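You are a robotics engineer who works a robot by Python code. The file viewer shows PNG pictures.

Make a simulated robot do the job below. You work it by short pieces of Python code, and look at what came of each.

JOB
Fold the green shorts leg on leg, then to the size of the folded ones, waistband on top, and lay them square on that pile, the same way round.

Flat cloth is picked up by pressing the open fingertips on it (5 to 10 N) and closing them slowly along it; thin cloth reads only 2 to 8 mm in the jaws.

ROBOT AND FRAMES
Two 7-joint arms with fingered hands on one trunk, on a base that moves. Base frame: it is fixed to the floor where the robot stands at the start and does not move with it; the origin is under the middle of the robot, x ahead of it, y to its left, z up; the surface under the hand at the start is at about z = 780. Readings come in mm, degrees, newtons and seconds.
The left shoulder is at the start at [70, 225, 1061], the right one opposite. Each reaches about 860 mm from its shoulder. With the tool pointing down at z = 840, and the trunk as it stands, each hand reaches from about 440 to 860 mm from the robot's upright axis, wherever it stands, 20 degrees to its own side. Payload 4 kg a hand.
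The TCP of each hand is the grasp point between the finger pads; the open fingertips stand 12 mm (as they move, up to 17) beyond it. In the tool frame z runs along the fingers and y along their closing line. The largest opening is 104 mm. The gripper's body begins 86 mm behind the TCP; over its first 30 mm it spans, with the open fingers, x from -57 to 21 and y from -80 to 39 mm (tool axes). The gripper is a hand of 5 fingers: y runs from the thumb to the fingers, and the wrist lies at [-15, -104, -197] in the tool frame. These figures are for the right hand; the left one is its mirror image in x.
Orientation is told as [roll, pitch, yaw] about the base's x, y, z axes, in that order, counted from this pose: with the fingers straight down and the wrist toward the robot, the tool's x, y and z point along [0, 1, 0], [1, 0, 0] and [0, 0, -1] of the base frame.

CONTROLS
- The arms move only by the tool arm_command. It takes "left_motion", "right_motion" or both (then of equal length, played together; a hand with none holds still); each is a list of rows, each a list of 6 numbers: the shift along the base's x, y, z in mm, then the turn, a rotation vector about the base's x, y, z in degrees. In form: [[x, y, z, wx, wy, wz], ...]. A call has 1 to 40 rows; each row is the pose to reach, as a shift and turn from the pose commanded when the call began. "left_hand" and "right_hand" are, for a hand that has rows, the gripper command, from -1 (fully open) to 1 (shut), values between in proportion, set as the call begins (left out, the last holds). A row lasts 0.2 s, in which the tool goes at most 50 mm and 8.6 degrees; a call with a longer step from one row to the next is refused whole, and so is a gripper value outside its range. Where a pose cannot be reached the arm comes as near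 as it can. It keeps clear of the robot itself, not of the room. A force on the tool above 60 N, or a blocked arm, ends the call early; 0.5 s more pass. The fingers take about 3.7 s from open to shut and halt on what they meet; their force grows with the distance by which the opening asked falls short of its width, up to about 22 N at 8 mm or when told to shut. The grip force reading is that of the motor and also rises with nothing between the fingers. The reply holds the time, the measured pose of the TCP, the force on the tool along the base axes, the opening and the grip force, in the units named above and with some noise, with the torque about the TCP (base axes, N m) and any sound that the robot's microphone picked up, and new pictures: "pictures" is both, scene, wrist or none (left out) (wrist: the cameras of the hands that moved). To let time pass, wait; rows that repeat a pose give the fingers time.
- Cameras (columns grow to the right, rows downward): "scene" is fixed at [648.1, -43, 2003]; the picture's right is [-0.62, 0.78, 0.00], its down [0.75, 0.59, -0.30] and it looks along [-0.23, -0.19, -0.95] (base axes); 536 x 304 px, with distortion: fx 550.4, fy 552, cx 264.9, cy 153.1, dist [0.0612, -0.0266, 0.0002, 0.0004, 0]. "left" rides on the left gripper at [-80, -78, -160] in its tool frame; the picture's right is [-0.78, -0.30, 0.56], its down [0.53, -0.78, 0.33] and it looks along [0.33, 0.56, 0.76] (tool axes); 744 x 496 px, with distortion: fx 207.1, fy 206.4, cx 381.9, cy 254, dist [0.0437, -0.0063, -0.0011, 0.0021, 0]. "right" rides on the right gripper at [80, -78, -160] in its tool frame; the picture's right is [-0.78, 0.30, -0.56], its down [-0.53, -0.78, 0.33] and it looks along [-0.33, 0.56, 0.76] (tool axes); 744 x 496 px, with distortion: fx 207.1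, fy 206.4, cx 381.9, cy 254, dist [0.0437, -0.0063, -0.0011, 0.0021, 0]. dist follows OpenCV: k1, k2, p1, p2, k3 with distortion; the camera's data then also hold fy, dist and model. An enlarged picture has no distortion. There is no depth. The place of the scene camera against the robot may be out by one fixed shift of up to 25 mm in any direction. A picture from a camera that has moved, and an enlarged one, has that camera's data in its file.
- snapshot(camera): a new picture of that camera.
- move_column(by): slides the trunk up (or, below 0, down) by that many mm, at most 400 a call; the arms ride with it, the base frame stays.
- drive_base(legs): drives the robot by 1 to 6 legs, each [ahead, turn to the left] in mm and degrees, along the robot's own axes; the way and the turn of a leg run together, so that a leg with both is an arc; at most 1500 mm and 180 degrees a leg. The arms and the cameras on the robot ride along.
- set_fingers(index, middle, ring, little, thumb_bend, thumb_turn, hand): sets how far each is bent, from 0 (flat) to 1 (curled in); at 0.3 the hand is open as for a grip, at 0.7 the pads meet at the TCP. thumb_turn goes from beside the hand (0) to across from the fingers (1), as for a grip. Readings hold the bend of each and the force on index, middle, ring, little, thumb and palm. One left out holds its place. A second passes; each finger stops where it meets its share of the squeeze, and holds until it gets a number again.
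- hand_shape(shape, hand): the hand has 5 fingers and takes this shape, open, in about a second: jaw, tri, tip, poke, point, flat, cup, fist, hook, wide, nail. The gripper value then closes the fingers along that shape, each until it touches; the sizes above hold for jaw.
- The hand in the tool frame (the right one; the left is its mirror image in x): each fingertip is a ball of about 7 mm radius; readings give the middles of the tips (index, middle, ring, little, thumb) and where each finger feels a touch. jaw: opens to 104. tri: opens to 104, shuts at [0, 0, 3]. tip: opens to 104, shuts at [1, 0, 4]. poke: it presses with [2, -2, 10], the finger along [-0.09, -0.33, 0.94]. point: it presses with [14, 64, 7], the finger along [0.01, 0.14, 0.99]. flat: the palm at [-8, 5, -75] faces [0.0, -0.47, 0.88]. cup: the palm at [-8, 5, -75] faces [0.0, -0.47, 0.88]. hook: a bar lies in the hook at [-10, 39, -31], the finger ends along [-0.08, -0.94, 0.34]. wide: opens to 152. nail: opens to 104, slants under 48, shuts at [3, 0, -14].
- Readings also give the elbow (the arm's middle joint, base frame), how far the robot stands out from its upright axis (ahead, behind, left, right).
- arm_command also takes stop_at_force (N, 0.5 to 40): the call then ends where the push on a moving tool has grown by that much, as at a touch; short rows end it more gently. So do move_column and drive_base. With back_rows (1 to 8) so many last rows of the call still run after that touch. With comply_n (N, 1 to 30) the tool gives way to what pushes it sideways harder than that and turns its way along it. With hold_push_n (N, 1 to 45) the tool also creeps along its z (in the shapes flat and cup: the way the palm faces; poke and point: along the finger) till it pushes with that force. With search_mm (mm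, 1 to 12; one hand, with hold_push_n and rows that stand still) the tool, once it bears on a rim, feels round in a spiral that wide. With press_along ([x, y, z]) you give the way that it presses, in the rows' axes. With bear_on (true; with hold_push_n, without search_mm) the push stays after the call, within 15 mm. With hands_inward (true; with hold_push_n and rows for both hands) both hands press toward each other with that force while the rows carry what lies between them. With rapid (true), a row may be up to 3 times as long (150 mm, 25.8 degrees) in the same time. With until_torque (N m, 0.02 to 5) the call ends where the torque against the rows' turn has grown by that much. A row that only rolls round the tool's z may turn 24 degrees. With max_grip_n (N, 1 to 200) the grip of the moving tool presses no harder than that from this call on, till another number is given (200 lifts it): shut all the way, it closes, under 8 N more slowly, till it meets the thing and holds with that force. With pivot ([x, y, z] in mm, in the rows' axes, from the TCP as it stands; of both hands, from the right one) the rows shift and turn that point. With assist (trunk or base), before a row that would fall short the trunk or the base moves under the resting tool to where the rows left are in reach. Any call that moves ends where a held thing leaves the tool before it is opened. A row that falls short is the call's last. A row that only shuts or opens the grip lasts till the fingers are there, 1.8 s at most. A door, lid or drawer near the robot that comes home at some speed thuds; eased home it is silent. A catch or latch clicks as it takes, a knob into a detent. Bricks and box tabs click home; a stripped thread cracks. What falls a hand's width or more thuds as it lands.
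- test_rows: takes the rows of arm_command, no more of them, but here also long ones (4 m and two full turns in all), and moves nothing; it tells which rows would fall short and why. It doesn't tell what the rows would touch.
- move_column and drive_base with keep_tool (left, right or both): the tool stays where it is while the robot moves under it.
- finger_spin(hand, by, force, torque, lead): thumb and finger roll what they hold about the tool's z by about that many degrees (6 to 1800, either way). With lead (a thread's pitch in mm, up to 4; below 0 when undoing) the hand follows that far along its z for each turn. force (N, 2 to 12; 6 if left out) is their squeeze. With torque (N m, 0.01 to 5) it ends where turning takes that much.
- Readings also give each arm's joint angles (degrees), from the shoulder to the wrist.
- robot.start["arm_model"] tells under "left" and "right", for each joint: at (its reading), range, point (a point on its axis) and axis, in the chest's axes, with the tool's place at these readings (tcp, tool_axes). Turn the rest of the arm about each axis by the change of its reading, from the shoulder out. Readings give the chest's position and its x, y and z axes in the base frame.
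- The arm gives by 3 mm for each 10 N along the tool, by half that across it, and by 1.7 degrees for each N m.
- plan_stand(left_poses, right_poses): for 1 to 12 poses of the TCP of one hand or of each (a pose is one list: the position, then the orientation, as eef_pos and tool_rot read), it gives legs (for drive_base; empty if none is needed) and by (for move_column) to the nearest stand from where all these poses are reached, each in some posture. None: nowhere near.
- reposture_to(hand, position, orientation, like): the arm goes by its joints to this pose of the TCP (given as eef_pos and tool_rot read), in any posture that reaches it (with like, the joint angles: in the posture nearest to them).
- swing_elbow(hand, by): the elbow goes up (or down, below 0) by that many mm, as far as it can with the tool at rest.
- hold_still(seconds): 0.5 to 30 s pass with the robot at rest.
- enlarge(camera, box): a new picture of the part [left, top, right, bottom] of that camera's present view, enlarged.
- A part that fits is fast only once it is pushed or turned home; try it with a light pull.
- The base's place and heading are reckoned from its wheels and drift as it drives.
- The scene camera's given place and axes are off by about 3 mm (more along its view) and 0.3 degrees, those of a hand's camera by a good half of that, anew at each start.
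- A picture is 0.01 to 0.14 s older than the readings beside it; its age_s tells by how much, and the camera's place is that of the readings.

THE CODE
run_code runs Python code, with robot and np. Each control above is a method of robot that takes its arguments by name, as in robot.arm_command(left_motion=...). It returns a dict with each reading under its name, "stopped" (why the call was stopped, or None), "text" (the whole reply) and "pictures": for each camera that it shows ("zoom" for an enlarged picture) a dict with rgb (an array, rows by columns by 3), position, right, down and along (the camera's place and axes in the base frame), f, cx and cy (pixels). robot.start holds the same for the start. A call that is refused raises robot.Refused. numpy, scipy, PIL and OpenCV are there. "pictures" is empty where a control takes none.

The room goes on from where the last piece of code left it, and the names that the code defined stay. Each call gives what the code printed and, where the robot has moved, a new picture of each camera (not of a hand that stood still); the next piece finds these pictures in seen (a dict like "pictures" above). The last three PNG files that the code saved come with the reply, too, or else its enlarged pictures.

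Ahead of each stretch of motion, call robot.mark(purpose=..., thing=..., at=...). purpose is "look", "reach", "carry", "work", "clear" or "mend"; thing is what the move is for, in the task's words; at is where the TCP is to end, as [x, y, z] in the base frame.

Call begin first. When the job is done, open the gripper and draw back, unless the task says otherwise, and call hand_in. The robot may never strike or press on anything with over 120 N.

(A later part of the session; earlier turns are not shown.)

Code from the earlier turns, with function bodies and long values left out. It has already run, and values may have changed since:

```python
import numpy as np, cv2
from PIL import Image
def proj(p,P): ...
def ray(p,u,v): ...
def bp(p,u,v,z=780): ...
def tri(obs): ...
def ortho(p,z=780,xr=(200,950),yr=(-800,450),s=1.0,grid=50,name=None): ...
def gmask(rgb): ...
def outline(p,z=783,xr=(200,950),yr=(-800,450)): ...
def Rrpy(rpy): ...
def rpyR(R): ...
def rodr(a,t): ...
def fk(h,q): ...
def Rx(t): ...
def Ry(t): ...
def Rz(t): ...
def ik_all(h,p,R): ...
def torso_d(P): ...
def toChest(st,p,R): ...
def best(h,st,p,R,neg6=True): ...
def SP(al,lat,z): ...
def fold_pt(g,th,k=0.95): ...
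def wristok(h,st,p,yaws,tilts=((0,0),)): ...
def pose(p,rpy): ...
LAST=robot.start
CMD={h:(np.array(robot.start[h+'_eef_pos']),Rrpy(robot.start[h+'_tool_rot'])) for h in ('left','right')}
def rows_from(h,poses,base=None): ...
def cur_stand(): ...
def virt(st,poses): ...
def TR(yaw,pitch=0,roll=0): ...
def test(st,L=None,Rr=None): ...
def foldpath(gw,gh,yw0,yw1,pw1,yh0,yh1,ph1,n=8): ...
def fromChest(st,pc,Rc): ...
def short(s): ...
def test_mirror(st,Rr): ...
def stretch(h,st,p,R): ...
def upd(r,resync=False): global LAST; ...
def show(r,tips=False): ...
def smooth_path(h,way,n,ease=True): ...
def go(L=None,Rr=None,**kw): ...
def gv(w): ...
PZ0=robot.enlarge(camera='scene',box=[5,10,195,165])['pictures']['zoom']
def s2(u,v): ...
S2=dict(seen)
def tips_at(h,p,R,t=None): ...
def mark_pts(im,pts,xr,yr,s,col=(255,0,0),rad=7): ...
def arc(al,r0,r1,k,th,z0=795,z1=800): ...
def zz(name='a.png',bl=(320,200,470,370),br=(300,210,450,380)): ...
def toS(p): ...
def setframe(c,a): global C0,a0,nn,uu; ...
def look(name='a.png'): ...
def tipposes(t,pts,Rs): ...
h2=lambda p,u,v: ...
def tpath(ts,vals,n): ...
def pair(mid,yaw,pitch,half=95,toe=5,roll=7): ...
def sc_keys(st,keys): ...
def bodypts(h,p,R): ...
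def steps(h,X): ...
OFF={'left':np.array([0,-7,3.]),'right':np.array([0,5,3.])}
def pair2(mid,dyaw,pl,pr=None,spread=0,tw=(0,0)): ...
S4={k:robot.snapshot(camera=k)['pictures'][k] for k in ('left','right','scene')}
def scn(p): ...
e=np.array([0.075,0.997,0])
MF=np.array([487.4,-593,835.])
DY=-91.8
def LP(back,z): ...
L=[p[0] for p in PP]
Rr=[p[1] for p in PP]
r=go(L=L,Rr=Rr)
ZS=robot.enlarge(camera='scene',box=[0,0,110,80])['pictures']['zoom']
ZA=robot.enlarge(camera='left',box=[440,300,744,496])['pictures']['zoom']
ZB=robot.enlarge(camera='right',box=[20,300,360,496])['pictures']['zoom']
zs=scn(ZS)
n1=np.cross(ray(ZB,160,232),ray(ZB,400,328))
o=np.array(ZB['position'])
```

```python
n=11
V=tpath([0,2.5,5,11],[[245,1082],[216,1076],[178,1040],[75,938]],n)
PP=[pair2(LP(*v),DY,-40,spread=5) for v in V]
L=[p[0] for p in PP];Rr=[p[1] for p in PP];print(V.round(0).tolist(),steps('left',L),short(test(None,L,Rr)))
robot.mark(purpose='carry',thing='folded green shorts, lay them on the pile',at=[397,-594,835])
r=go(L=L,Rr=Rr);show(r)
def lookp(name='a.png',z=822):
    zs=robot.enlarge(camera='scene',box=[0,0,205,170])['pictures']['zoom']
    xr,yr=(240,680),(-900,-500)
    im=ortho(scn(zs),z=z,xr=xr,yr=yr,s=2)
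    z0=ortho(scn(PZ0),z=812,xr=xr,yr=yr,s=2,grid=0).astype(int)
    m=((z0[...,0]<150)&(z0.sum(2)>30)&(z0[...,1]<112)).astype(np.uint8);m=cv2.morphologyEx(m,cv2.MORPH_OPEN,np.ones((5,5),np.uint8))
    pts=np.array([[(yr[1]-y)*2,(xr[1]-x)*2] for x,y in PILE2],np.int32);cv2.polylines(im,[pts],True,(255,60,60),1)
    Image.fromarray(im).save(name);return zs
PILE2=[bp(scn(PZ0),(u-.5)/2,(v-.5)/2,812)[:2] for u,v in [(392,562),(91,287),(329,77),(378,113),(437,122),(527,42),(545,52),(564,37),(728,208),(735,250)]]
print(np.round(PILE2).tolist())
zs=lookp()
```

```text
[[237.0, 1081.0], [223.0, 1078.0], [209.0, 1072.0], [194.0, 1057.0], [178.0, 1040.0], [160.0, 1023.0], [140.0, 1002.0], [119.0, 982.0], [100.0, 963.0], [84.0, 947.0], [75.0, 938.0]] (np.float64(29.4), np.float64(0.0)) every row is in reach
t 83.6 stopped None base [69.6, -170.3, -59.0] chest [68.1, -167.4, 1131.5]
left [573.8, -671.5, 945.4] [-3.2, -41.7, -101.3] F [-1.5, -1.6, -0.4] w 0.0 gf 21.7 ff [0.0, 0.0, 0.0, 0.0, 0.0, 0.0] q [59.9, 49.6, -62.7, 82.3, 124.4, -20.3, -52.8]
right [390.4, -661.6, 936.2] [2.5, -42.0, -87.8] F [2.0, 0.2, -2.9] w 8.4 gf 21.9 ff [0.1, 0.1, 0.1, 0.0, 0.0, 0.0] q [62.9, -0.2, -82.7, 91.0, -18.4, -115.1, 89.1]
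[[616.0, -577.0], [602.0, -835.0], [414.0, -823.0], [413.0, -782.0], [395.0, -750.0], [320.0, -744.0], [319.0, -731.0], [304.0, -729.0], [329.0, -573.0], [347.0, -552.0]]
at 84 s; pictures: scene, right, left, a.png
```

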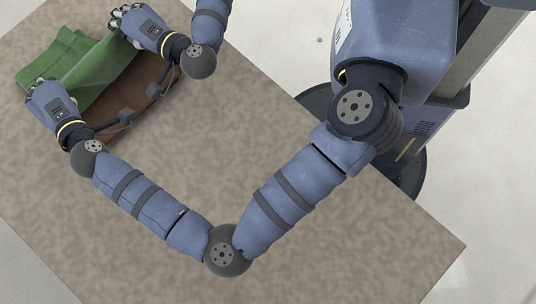

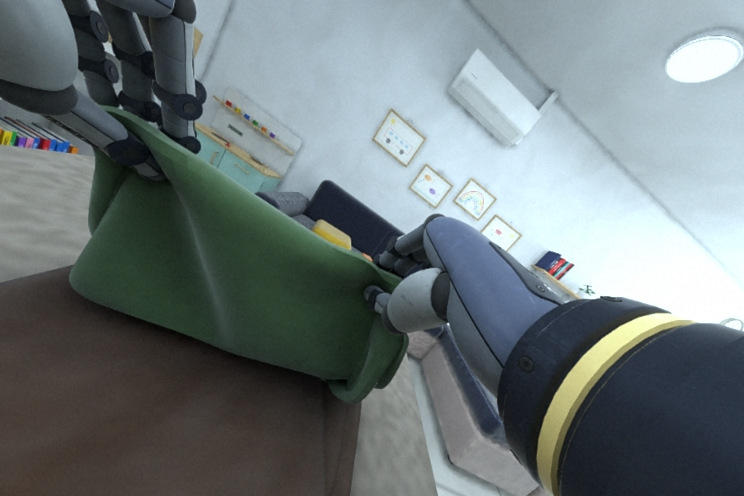

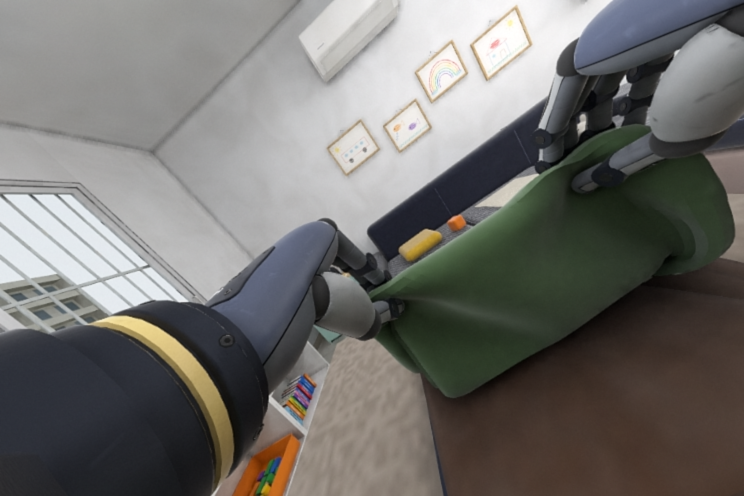

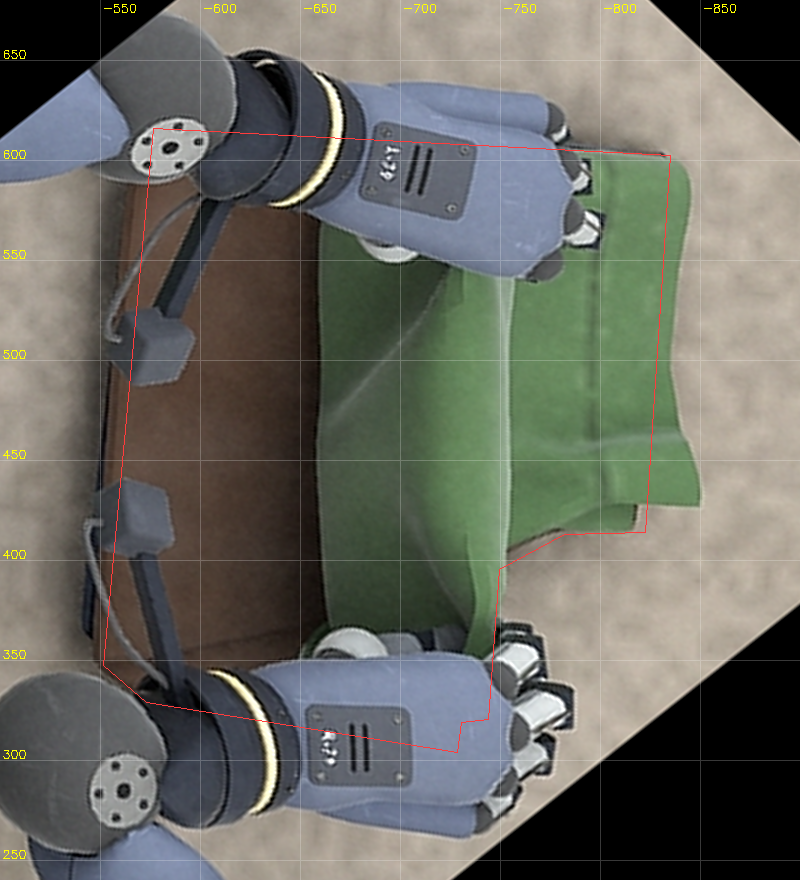

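```python
ZA=robot.enlarge(camera='left',box=[600,140,744,310])['pictures']['zoom'];ZB=robot.enlarge(camera='right',box=[280,290,440,430])['pictures']['zoom']
Image.fromarray(np.hstack([ZA['rgb'],ZB['rgb']])).save('a.png')
ZS=robot.enlarge(camera='scene',box=[0,0,150,110])['pictures']['zoom']
Image.fromarray(cv2.resize(ZS['rgb'],None,fx=2,fy=2,interpolation=cv2.INTER_CUBIC)).save('b.png')
print(LAST['right_elbow'],LAST['left_elbow'])
for pr in (-40,-33):
    fut=[pair2(LP(b,z),DY,-40,pr,spread=5) for b,z in [(40,900),(0,855),(-12,836),(-30,846)]]
    print(short(test(None,[p[0] for p in fut],[p[1] for p in fut])))
```

```text
[79.0, -585.0, 983.0] [606.0, -163.0, 1025.0]
every row is in reach
every row is in reach
at 84 s; pictures: scene, a.png, b.png
```

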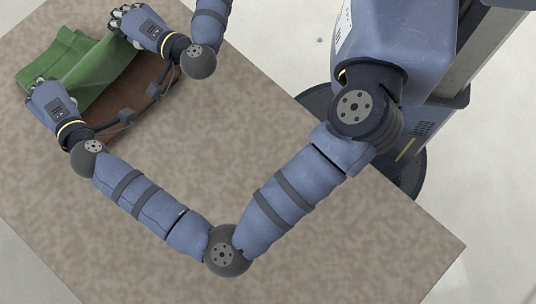

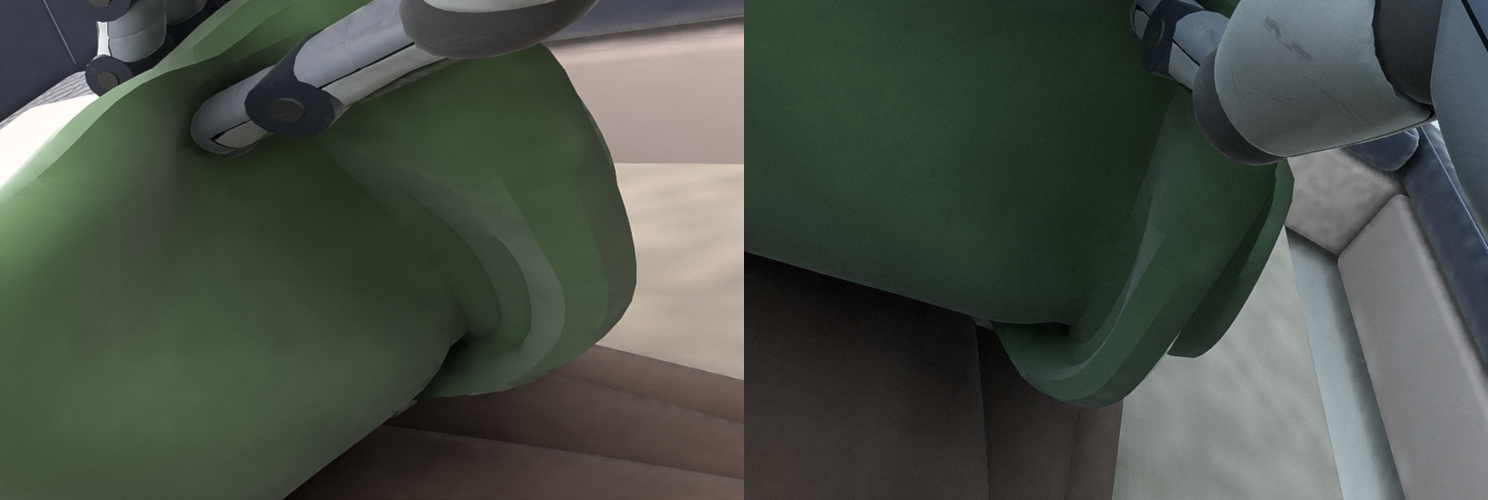

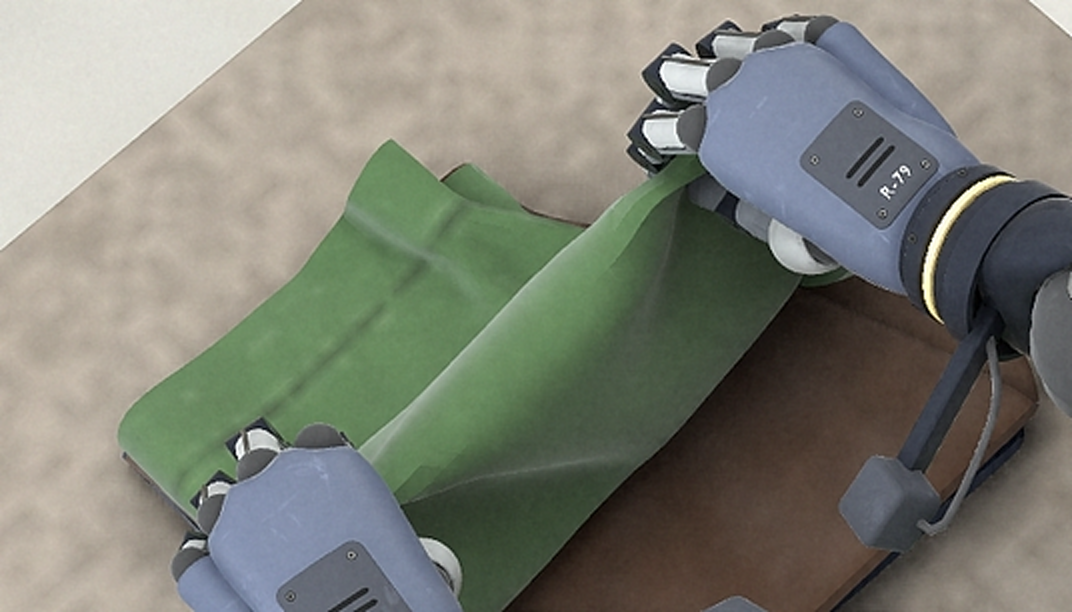

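```python
m=np.array([-0.997,0.075,0])
def LP(back,z,side=0): p=MF-e*back+m*side;p[2]=z;return p
n=8
V=tpath([0,5,8],[[75,938,0,0],[158,1020,8,10],[175,1036,36,16]],n)
PP=[pair2(LP(*v[:3]),DY,-40,spread=5,tw=(0,v[3])) for v in V]
L=[p[0] for p in PP];Rr=[p[1] for p in PP];print(steps('left',L),steps('right',Rr),short(test(None,L,Rr)))
robot.mark(purpose='mend',thing='folded green shorts, free the tucked hem corner',at=[float(v) for v in Rr[-1][0]])
r=go(L=L,Rr=Rr);show(r)
zs=lookp()
```

```text
(np.float64(29.5), np.float64(0.0)) (np.float64(29.6), np.float64(2.4)) every row is in reach
t 86.2 stopped None base [69.6, -170.3, -59.0] chest [68.1, -167.5, 1131.3]
left [530.1, -768.8, 1042.9] [-2.9, -41.9, -101.6] F [-2.6, -1.5, -0.8] w 0.0 gf 22.0 ff [0.0, 0.0, 0.0, 0.0, 0.0, 0.0] q [81.5, 35.9, -77.0, 70.5, 115.4, -19.7, -32.9]
right [345.3, -759.2, 1034.5] [2.8, -42.2, -72.3] F [3.3, 0.6, -4.0] w 8.4 gf 21.7 ff [0.0, 0.1, 0.0, 0.0, 0.0, 0.0] q [70.6, 22.3, -71.3, 106.7, -4.2, -92.9, 77.2]
at 86 s; pictures: scene, right, left, a.png
```

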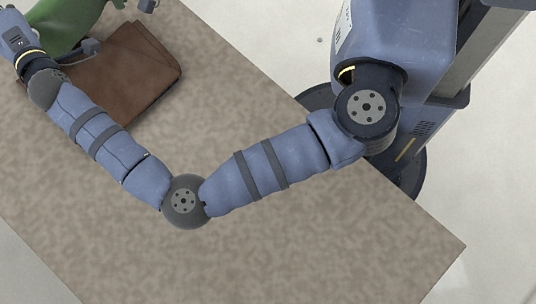

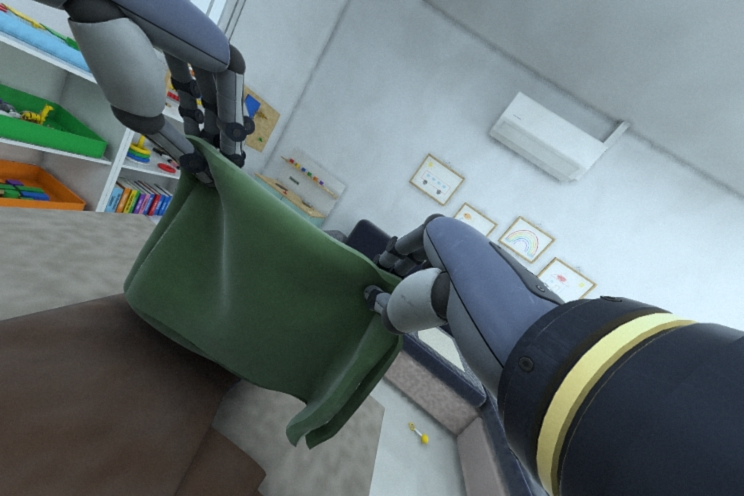

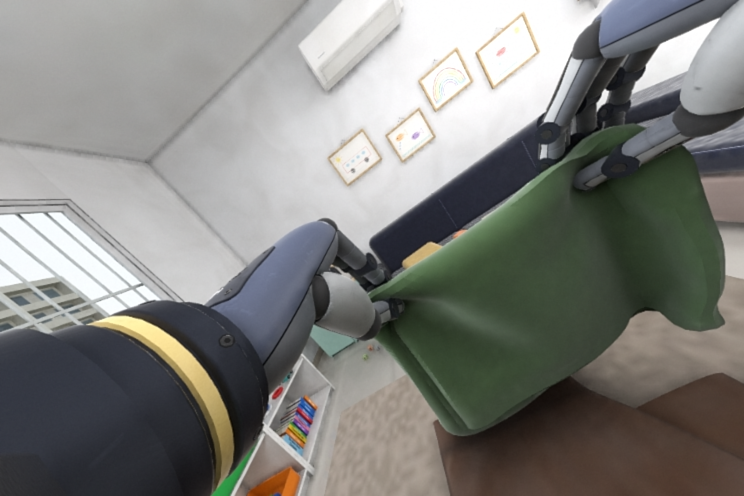

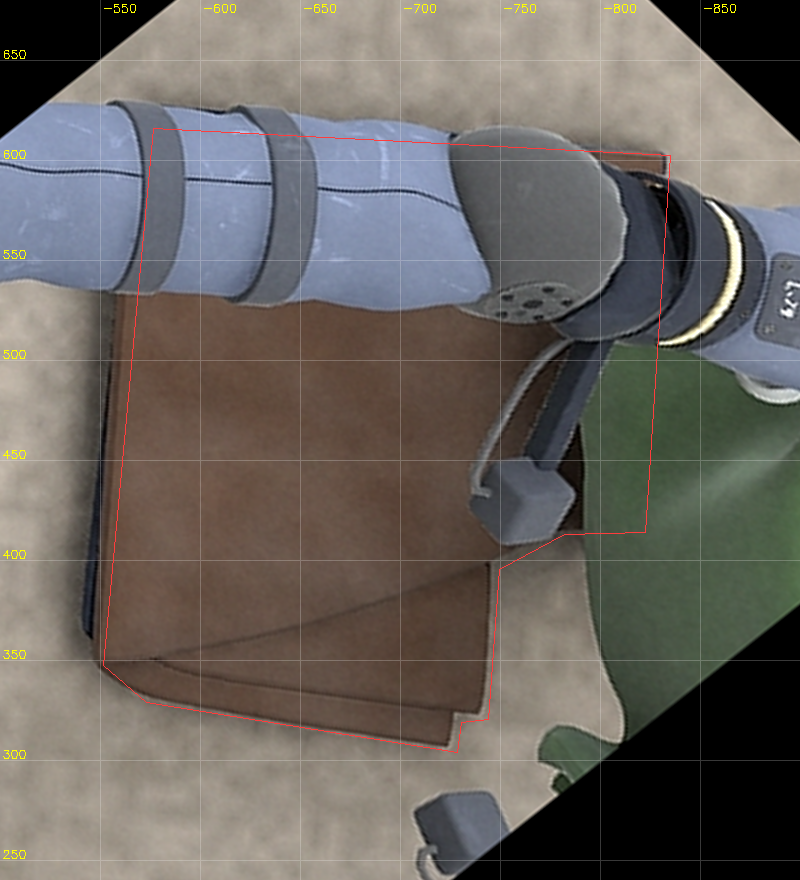

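```python
ZA=robot.enlarge(camera='left',box=[600,250,744,400])['pictures']['zoom'];ZB=robot.enlarge(camera='right',box=[220,350,380,496])['pictures']['zoom']
Image.fromarray(np.hstack([ZA['rgb'],ZB['rgb']])).save('a.png')
ZS=robot.enlarge(camera='scene',box=[40,0,160,70])['pictures']['zoom']
Image.fromarray(cv2.resize(ZS['rgb'],None,fx=2,fy=2,interpolation=cv2.INTER_CUBIC)).save('b.png')
S6=dict(seen)
```

```text
at 87 s; pictures: a.png, b.png
```

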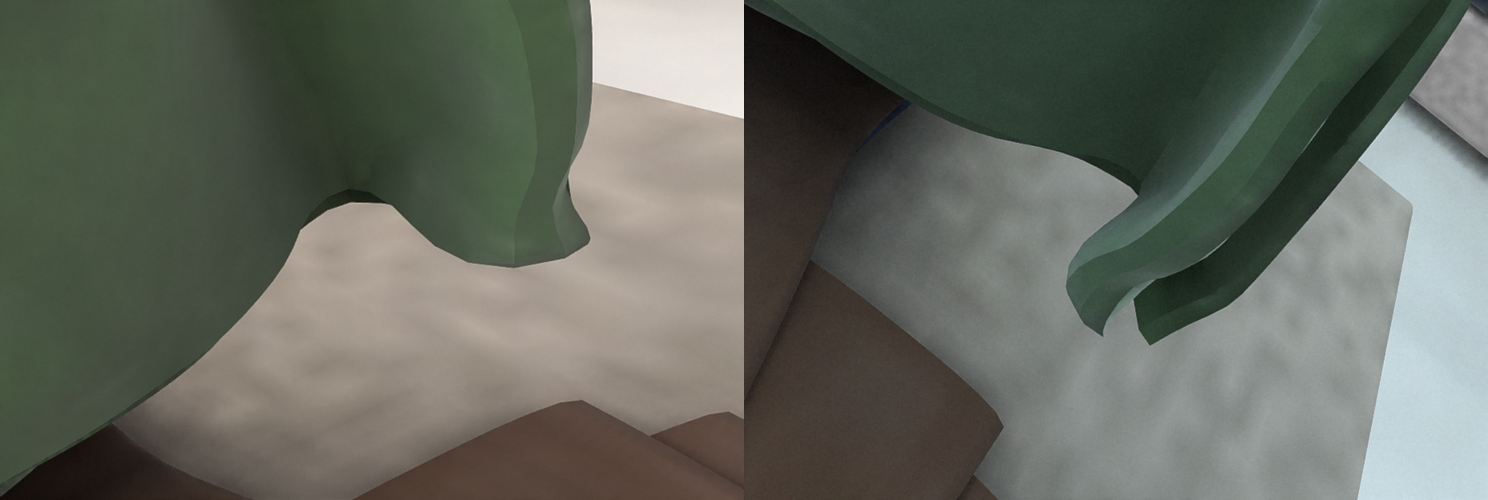

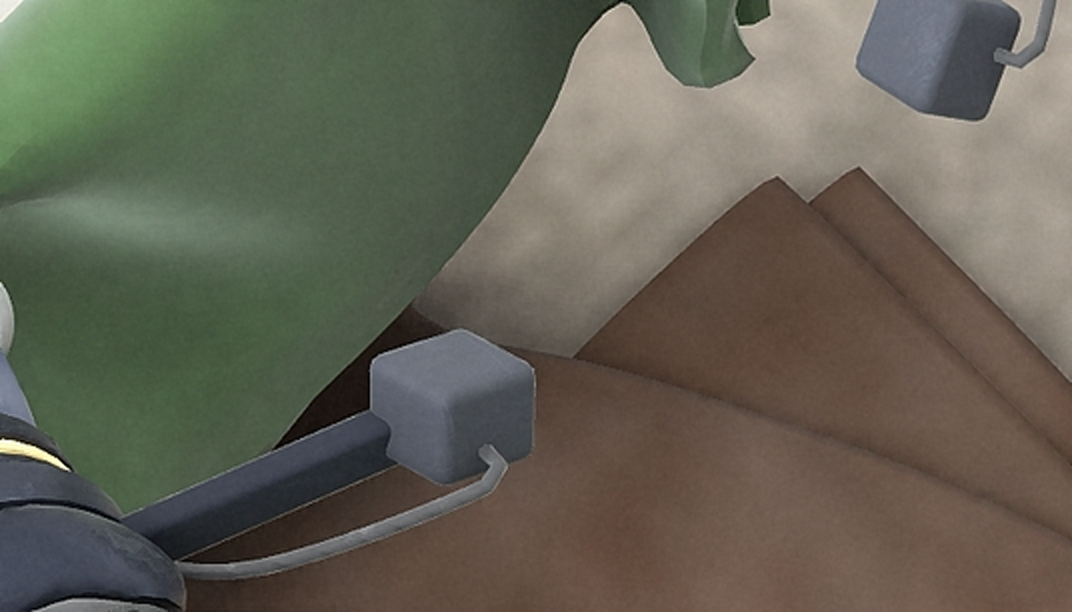

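```python
zs=scn(ZS)
print('brown hem1',tri([h2(zs,778,177),(ZA,582,400),(ZB,1003-744,426)]))
print('green corner A',tri([h2(zs,754,59),(ZA,590,240),(ZB,1104-744,336)]))
print('green corner B',tri([h2(zs,770,17),(ZB,1150-744,345)]))
print('A bulge',tri([h2(zs,690,85),(ZA,470,263),(ZB,1066-744,285)]))
print('valley',tri([h2(zs,625,2),(ZA,360,202),(ZB,1138-744,194)]))
print({h:(np.array(LAST[h+'_eef_pos'])+Rrpy(LAST[h+'_tool_rot'])@OFF[h]).round(0) for h in CMD})
```

```text
brown hem1 (array([ 318.4, -755.5,  793.4]), array([3.6, 2.4, 2.9]))
green corner A (array([ 315.3, -744.2,  863. ]), array([2.7, 2.2, 2.6]))
green corner B (array([ 307.2, -737. ,  879.8]), array([1.6, 1.6]))
A bulge (array([ 330.7, -755.7,  856.2]), array([3.4, 3.5, 4.1]))
valley (array([ 324.6, -786.6,  857.6]), array([4.8, 2.1, 3.1]))
{'left': array([ 531., -766., 1036.]), 'right': array([ 347., -765., 1036.])}
at 87 s; pictures: none, as the robot has not moved
```

```python
def hp(im):
    g=cv2.cvtColor(im,cv2.COLOR_RGB2GRAY).astype(np.float32);return cv2.GaussianBlur(g,(0,0),2.5)-cv2.GaussianBlur(g,(0,0),12)
def match(ph,ps,c,half=40,z=779,srch=30):
    a=hp(ortho(ph,z=z,xr=(c[0]-half-30,c[0]+half+30),yr=(c[1]-half-30,c[1]+half+30),grid=0))[30:-30,30:-30]
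    b=hp(ortho(ps,z=z,xr=(c[0]-half-srch-30,c[0]+half+srch+30),yr=(c[1]-half-srch-30,c[1]+half+srch+30),grid=0))[30:-30,30:-30]
    R=cv2.matchTemplate(b,a,cv2.TM_CCOEFF_NORMED);i,j=np.unravel_index(R.argmax(),R.shape)
    return (int(i-srch),int(j-srch),round(float(R.max()),2))
ref=scn(S4['scene']);ref2=scn(PZ0)
for nm,ph,cs in (('S4 right',S4['right'],[(250,-520),(245,-600),(240,-680),(300,-480),(250,-450),(400,-480)]),('S4 left',S4['left'],[(250,-520),(245,-600),(240,-680),(300,-480),(400,-480)]),('S6 right',S6['right'],[(340,-820),(680,-700),(680,-780)]),('S6 left',S6['left'],[(340,-820),(680,-700),(680,-780)])):
    print(nm,[(c,match(ph,scn(S2['scene']) if c[1]<-560 or c[0]<260 else scn(S6['scene']),c)) for c in cs])
xr,yr=(150,760),(-960,-420)
Image.fromarray(np.hstack([ortho(p,z=779,xr=xr,yr=yr,s=1) for p in (S4['right'],S6['right'],scn(S2['scene']))])).save('a.png')
```

```text
S4 right [((250, -520), (-30, -9, 0.34)), ((245, -600), (8, -16, 0.54)), ((240, -680), (29, -3, 0.28)), ((300, -480), (-30, 30, 0.3)), ((250, -450), (-6, 17, 0.33)), ((400, -480), (14, -30, 0.25))]
S4 left [((250, -520), (-6, -30, 0.23)), ((245, -600), (2, 10, 0.28)), ((240, -680), (8, -30, 0.57)), ((300, -480), (0, 5, 0.29)), ((400, -480), (-5, -17, 0.34))]
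S6 right [((340, -820), (-20, -5, 0.2)), ((680, -700), (-19, 9, 0.26)), ((680, -780), (23, -23, 0.16))]
S6 left [((340, -820), (7, -4, 0.14)), ((680, -700), (-30, -30, 1.0)), ((680, -780), (-1, -30, 0.27))]
at 87 s; pictures: a.png
```

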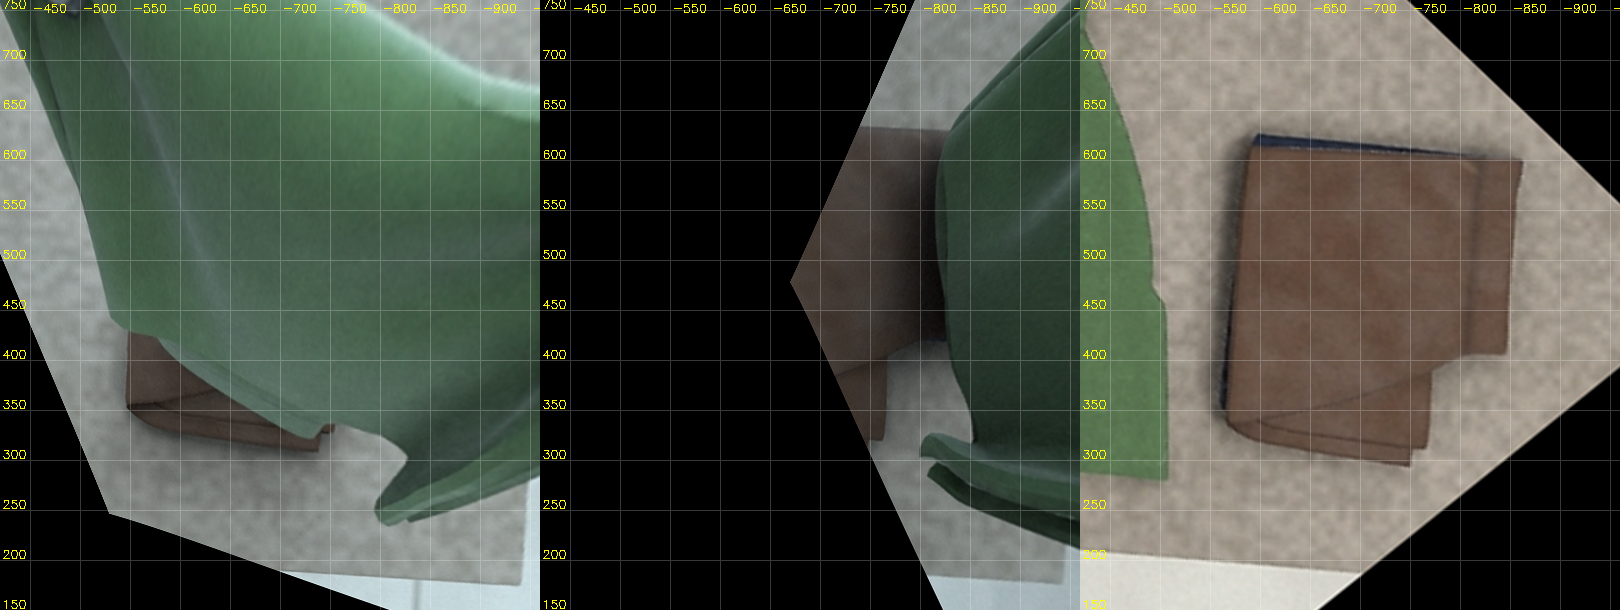

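```python
n=15
V=tpath([0,3,7,8.5,12.5,15],[[175,1036,36,16],[171,1032,-4,16],[123,983,12,16],[113,969,11,16],[88,946,-29,16],[68,929,-24,14]],n)
PP=[pair2(LP(*v[:3]),DY,-40,spread=5,tw=(0,v[3])) for v in V]
L=[p[0] for p in PP];Rr=[p[1] for p in PP];print(steps('left',L),steps('right',Rr),short(test(None,L,Rr)))
robot.mark(purpose='carry',thing='folded green shorts, lay them on the pile',at=[397,-590,835])
r=go(L=L,Rr=Rr);show(r)
zs=lookp()
ZA=robot.enlarge(camera='left',box=[600,140,744,310])['pictures']['zoom'];ZB=robot.enlarge(camera='right',box=[280,290,440,430])['pictures']['zoom']
Image.fromarray(np.hstack([ZA['rgb'],ZB['rgb']])).save('b.png')
```

```text
(np.float64(22.4), np.float64(0.0)) (np.float64(22.4), np.float64(1.0)) every row is in reach
t 90.2 stopped None base [69.6, -170.3, -59.0] chest [68.2, -167.4, 1131.7]
left [598.6, -666.0, 936.0] [-2.9, -41.9, -101.5] F [-2.2, -3.0, 0.4] w 0.0 gf 22.0 ff [0.0, 0.0, 0.1, 0.0, 0.0, 0.0] q [57.3, 49.0, -58.7, 77.7, 129.7, -24.7, -61.0]
right [413.6, -656.5, 928.0] [2.7, -42.2, -74.0] F [1.3, -0.1, -3.8] w 8.4 gf 22.1 ff [0.0, 0.0, 0.0, 0.0, 0.0, 0.0] q [61.6, 4.6, -83.3, 96.3, -18.2, -101.9, 87.4]
at 90 s; pictures: scene, right, left, a.png, b.png
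```

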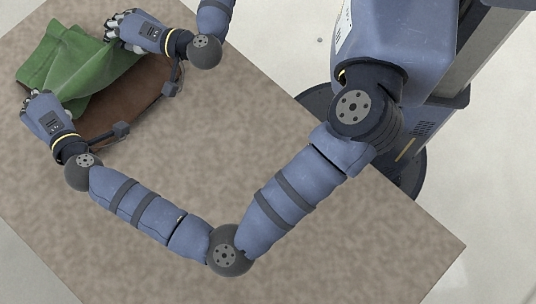

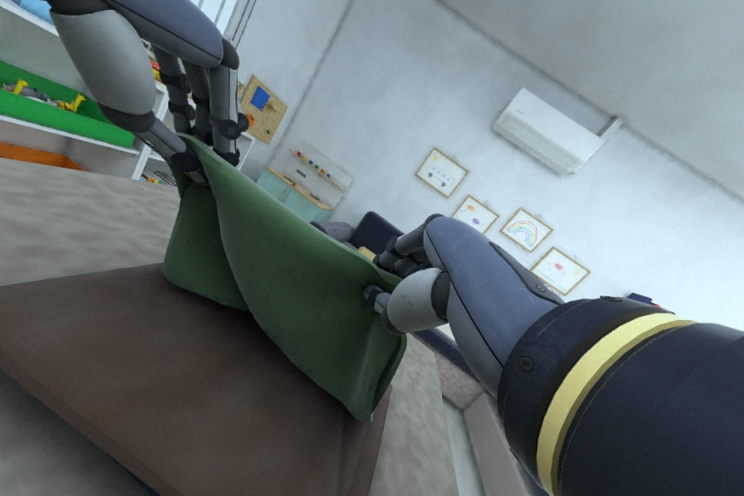

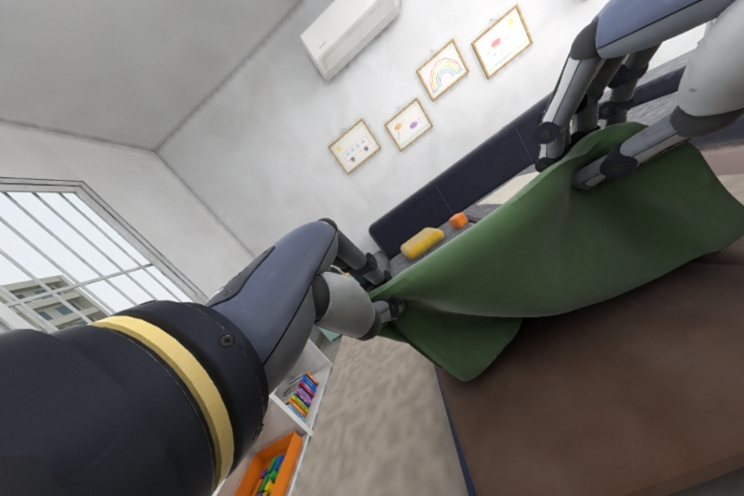

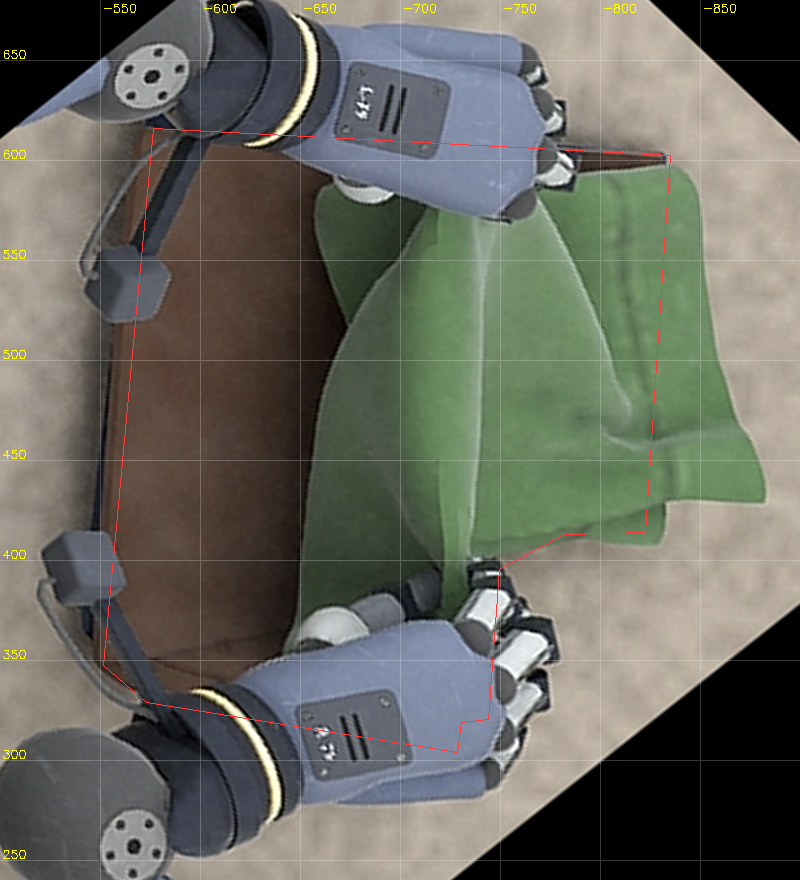

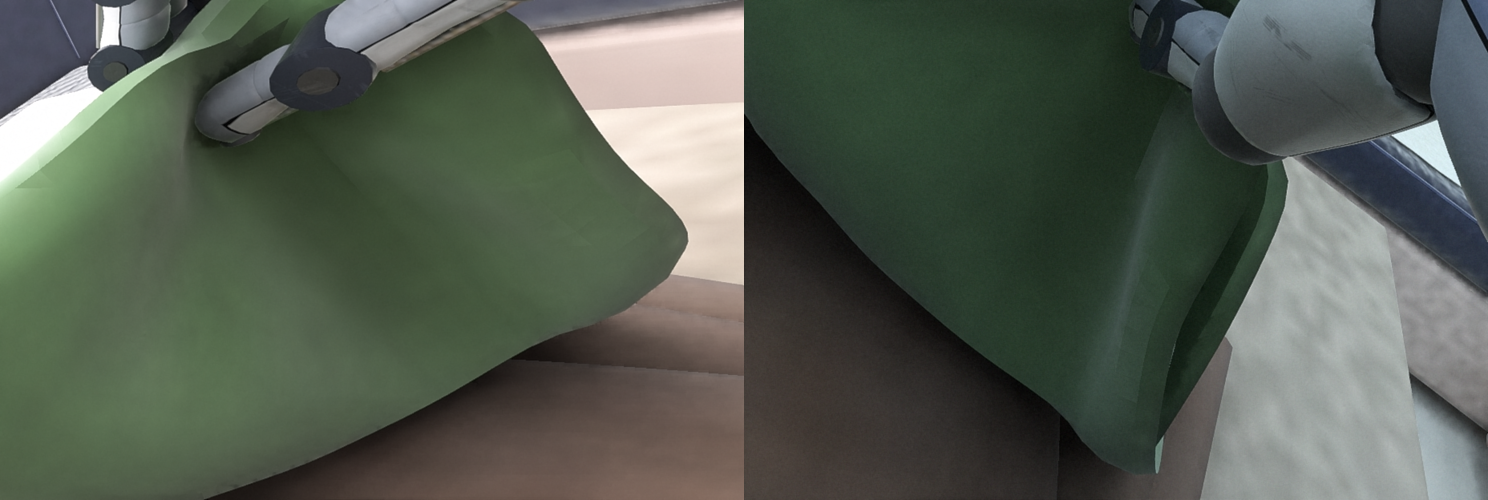

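```python
n=8
V=tpath([0,3,8],[[68,929,-24,14],[44,900,-3,12],[-4,843,2,6]],n)
PP=[pair2(LP(*v[:3]),DY,-40,spread=5,tw=(0,v[3])) for v in V]
L=[p[0] for p in PP];Rr=[p[1] for p in PP];print(steps('left',L),steps('right',Rr),short(test(None,L,Rr)))
r=go(L=L,Rr=Rr);show(r,True);print(r['right_elbow'],r['left_elbow'])
zs=lookp()
ZS=robot.enlarge(camera='scene',box=[0,0,190,140])['pictures']['zoom']
Image.fromarray(cv2.resize(ZS['rgb'],None,fx=2,fy=2,interpolation=cv2.INTER_CUBIC)).save('b.png')
```

```text
(np.float64(18.0), np.float64(0.0)) (np.float64(18.1), np.float64(1.5)) every row is in reach
t 93.0 stopped None base [69.6, -170.3, -59.0] chest [67.9, -167.1, 1131.7]
left [577.5, -592.0, 849.7] [-2.9, -41.9, -101.5] F [-1.1, -2.0, 1.2] w 0.0 gf 22.1 ff [0.1, 0.1, 0.1, 0.0, 0.0, 0.0] q [33.7, 53.5, -44.8, 87.3, 135.4, -22.4, -76.0]
    tips [[-6.3, 2.5, 4.2], [10.0, 1.9, 3.9], [28.3, -0.2, 0.5], [43.2, 0.6, -12.3], [-2.9, -14.6, 3.3]]
right [393.0, -583.0, 843.0] [2.8, -42.2, -82.0] F [3.0, -1.0, -1.6] w 8.4 gf 21.6 ff [0.0, 0.0, 0.0, 0.1, 0.0, 0.0] q [48.8, -3.4, -89.2, 90.1, -30.6, -112.6, 93.5]
    tips [[6.9, 14.1, 3.7], [-11.7, 12.2, 5.5], [-27.7, 7.3, -0.6], [-42.2, 8.3, -12.1], [2.3, -2.6, -0.5]]
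[70.0, -535.0, 916.0] [583.0, -91.0, 967.0]
at 93 s; pictures: scene, right, left, a.png, b.png
```

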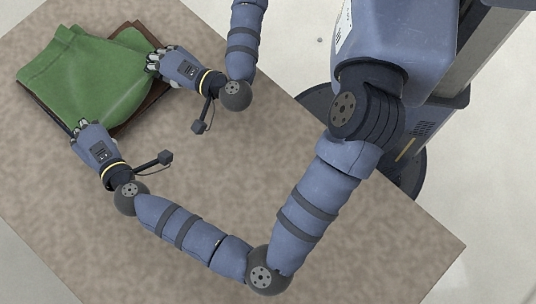

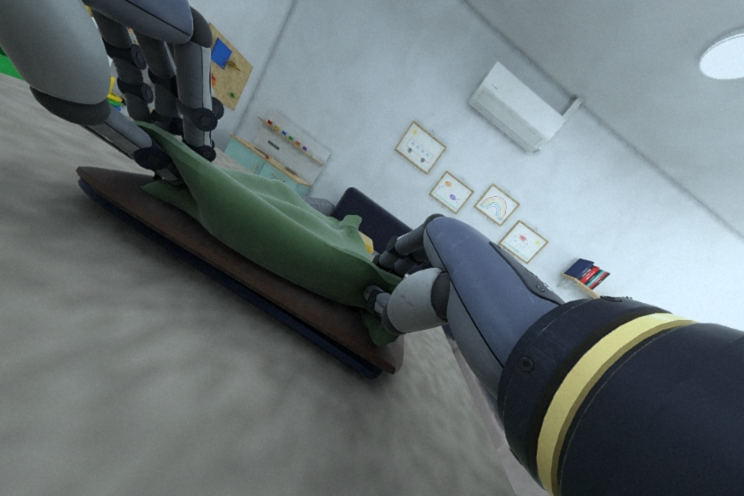

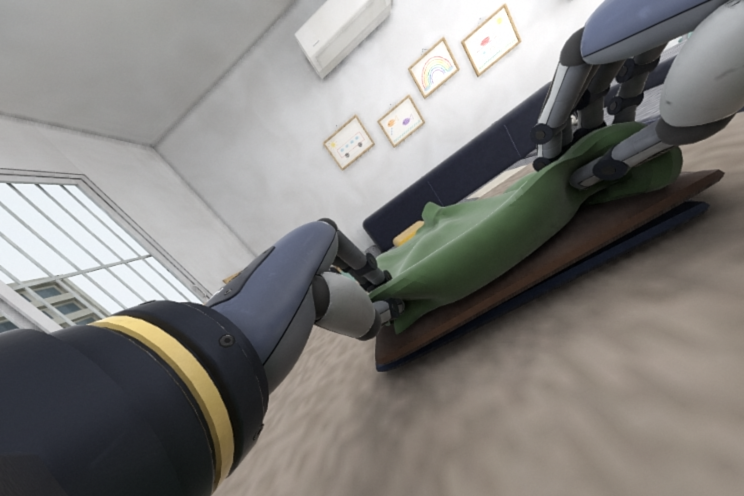

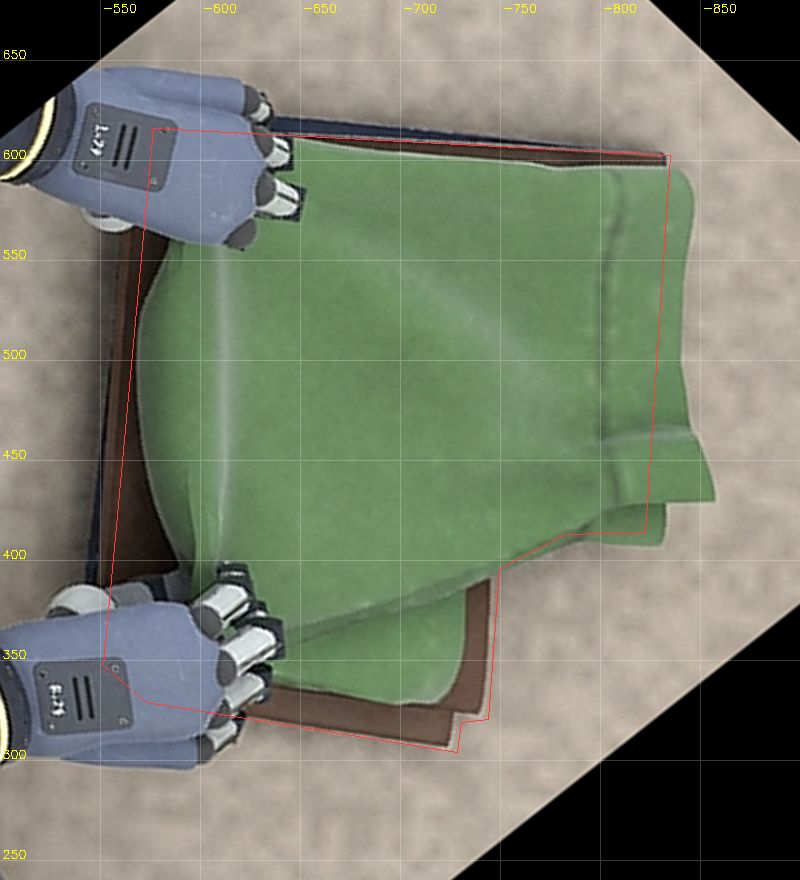

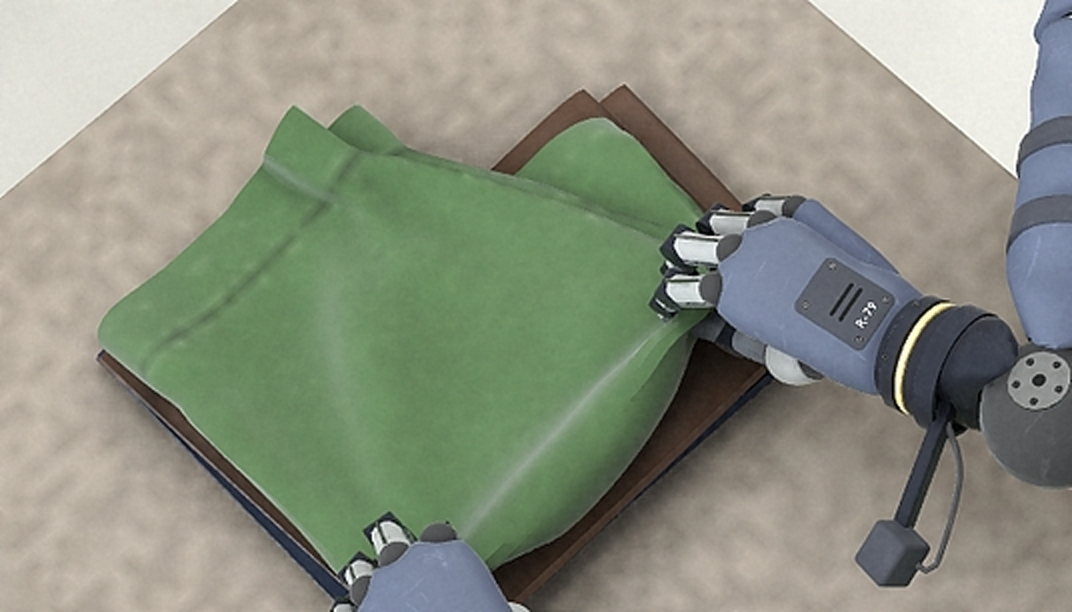

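```python
n=3
V=tpath([0,3],[[-4,843,2,6],[-13,834,0,6]],n)
PP=[pair2(LP(*v[:3]),DY,-40,spread=5,tw=(0,v[3])) for v in V]
L1=[p[0] for p in PP];R1=[p[1] for p in PP]
n=17
V=tpath([0,4,10,13,17],[[-13,834,0,6,-40],[-19,838,0,6,-40],[-38,847,0,8,-37],[-48,875,0,10,-30],[-50,950,0,14,-20]],n)
PP=[pair2(LP(*v[:3]),DY,v[4],spread=5+max(0,i-10)*5,tw=(0,v[3])) for i,v in enumerate(V)]
L2=[p[0] for p in PP];R2=[p[1] for p in PP]
print(short(test(None,L1+L2,R1+R2)))
```

```text
every row is in reach
at 93 s; pictures: scene
```

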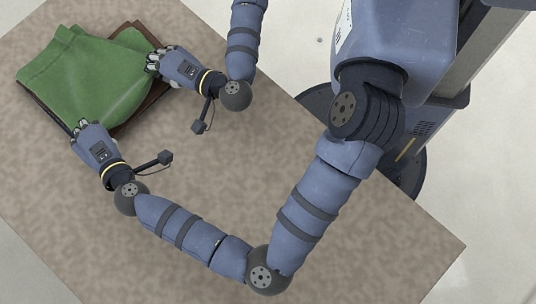

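```python
r=go(L=L1,Rr=R1);show(r)
robot.mark(purpose='clear',thing='folded green shorts',at=[float(v) for v in R2[-1][0]])
r=go(L=L2[:11],Rr=R2[:11],left_hand=gv(56),right_hand=gv(56));show(r,True)
zs=lookp()
```

```text
t 94.2 stopped None base [69.6, -170.3, -59.0] chest [67.6, -166.9, 1131.0]
left [579.4, -584.1, 841.5] [-2.9, -42.0, -101.6] F [-2.0, -4.4, 3.1] w 0.0 gf 21.2 ff [0.1, 0.0, 0.0, 0.0, 0.0, 0.1] q [31.2, 53.5, -42.6, 87.1, 136.4, -23.4, -78.2]
right [395.1, -573.6, 834.1] [2.8, -42.2, -82.0] F [2.0, 0.8, 0.4] w 8.4 gf 22.1 ff [0.0, 0.0, 0.0, 0.0, 0.0, 0.0] q [45.6, -4.7, -87.8, 88.6, -34.4, -111.5, 92.2]
t 98.1 stopped None base [69.6, -170.3, -59.0] chest [68.3, -167.2, 1131.9]
left [582.7, -555.3, 858.8] [-3.9, -37.3, -100.8] F [-0.8, -3.0, 0.2] w 56.2 gf 0.2 ff [0.0, 0.0, 0.1, 0.0, 0.0, 0.0] q [36.1, 62.3, -50.1, 93.7, 134.8, -20.8, -68.7]
    tips [[-6.1, 35.6, 4.2], [10.6, 35.0, 4.0], [26.9, 35.4, -0.1], [42.7, 36.5, -11.7], [0.3, -36.3, 2.8]]
right [398.0, -545.7, 852.1] [3.4, -37.6, -80.0] F [1.7, -0.9, -2.0] w 56.6 gf 0.1 ff [0.1, 0.0, 0.0, 0.0, 0.1, 0.1] q [45.2, -6.0, -85.6, 94.0, -32.1, -113.7, 88.3]
    tips [[5.3, 35.5, 4.4], [-11.4, 35.7, 4.2], [-27.7, 34.6, 0.5], [-43.3, 37.4, -11.7], [-0.1, -36.4, 2.9]]
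at 98 s; pictures: scene, right, left, a.png
```

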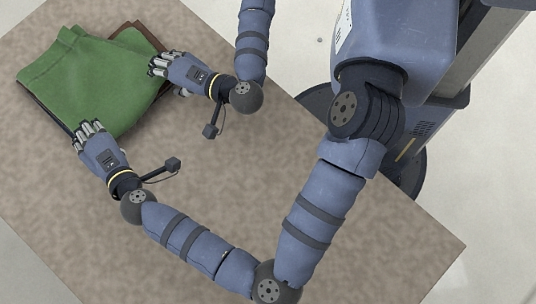

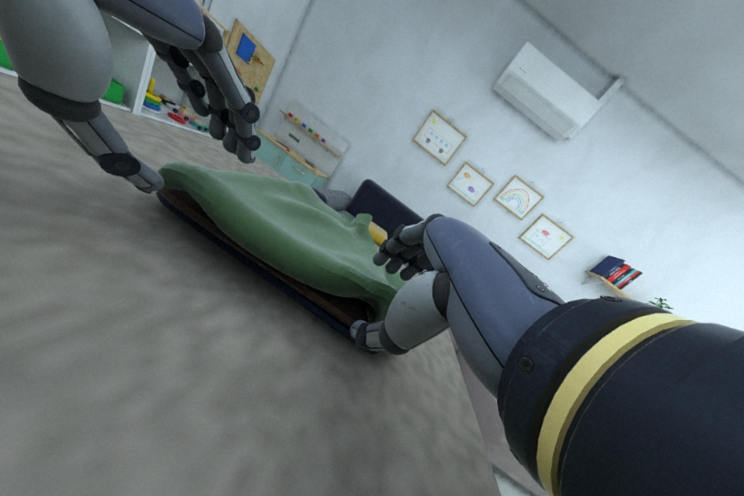

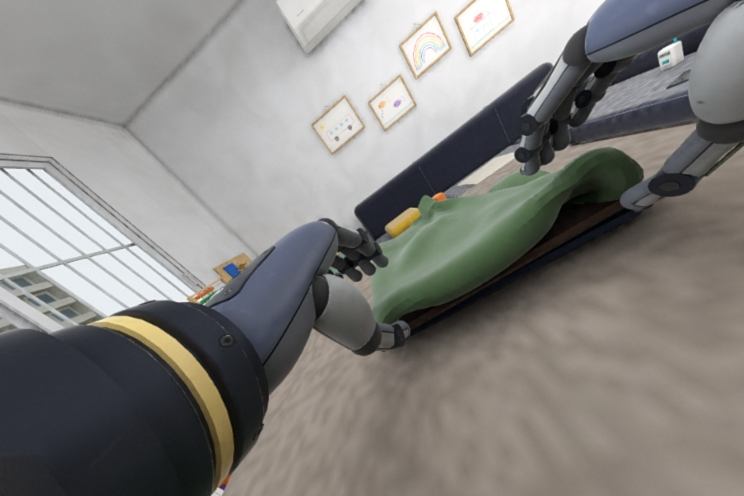

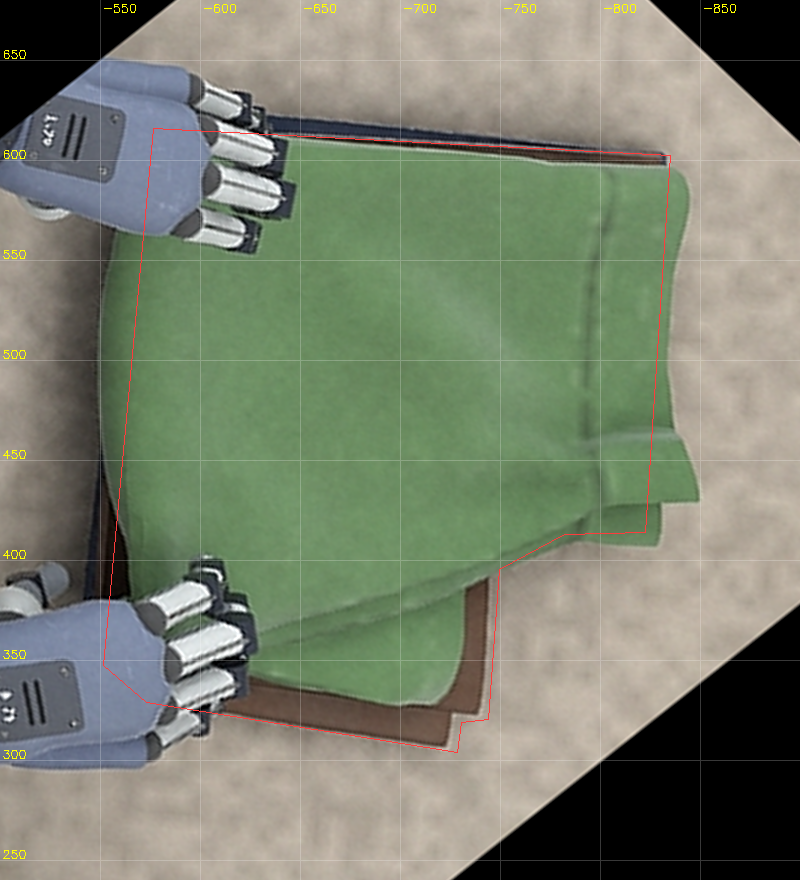

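```python
ZA=robot.enlarge(camera='left',box=[380,120,680,340])['pictures']['zoom'];ZB=robot.enlarge(camera='right',box=[140,140,420,360])['pictures']['zoom']
Image.fromarray(ZA['rgb']).save('a.png');Image.fromarray(ZB['rgb']).save('b.png')
ZS=robot.enlarge(camera='scene',box=[40,5,180,95])['pictures']['zoom']
Image.fromarray(cv2.resize(ZS['rgb'],None,fx=2,fy=2,interpolation=cv2.INTER_CUBIC)).save('c.png')
```

```text
at 98 s; pictures: a.png, b.png, c.png
```

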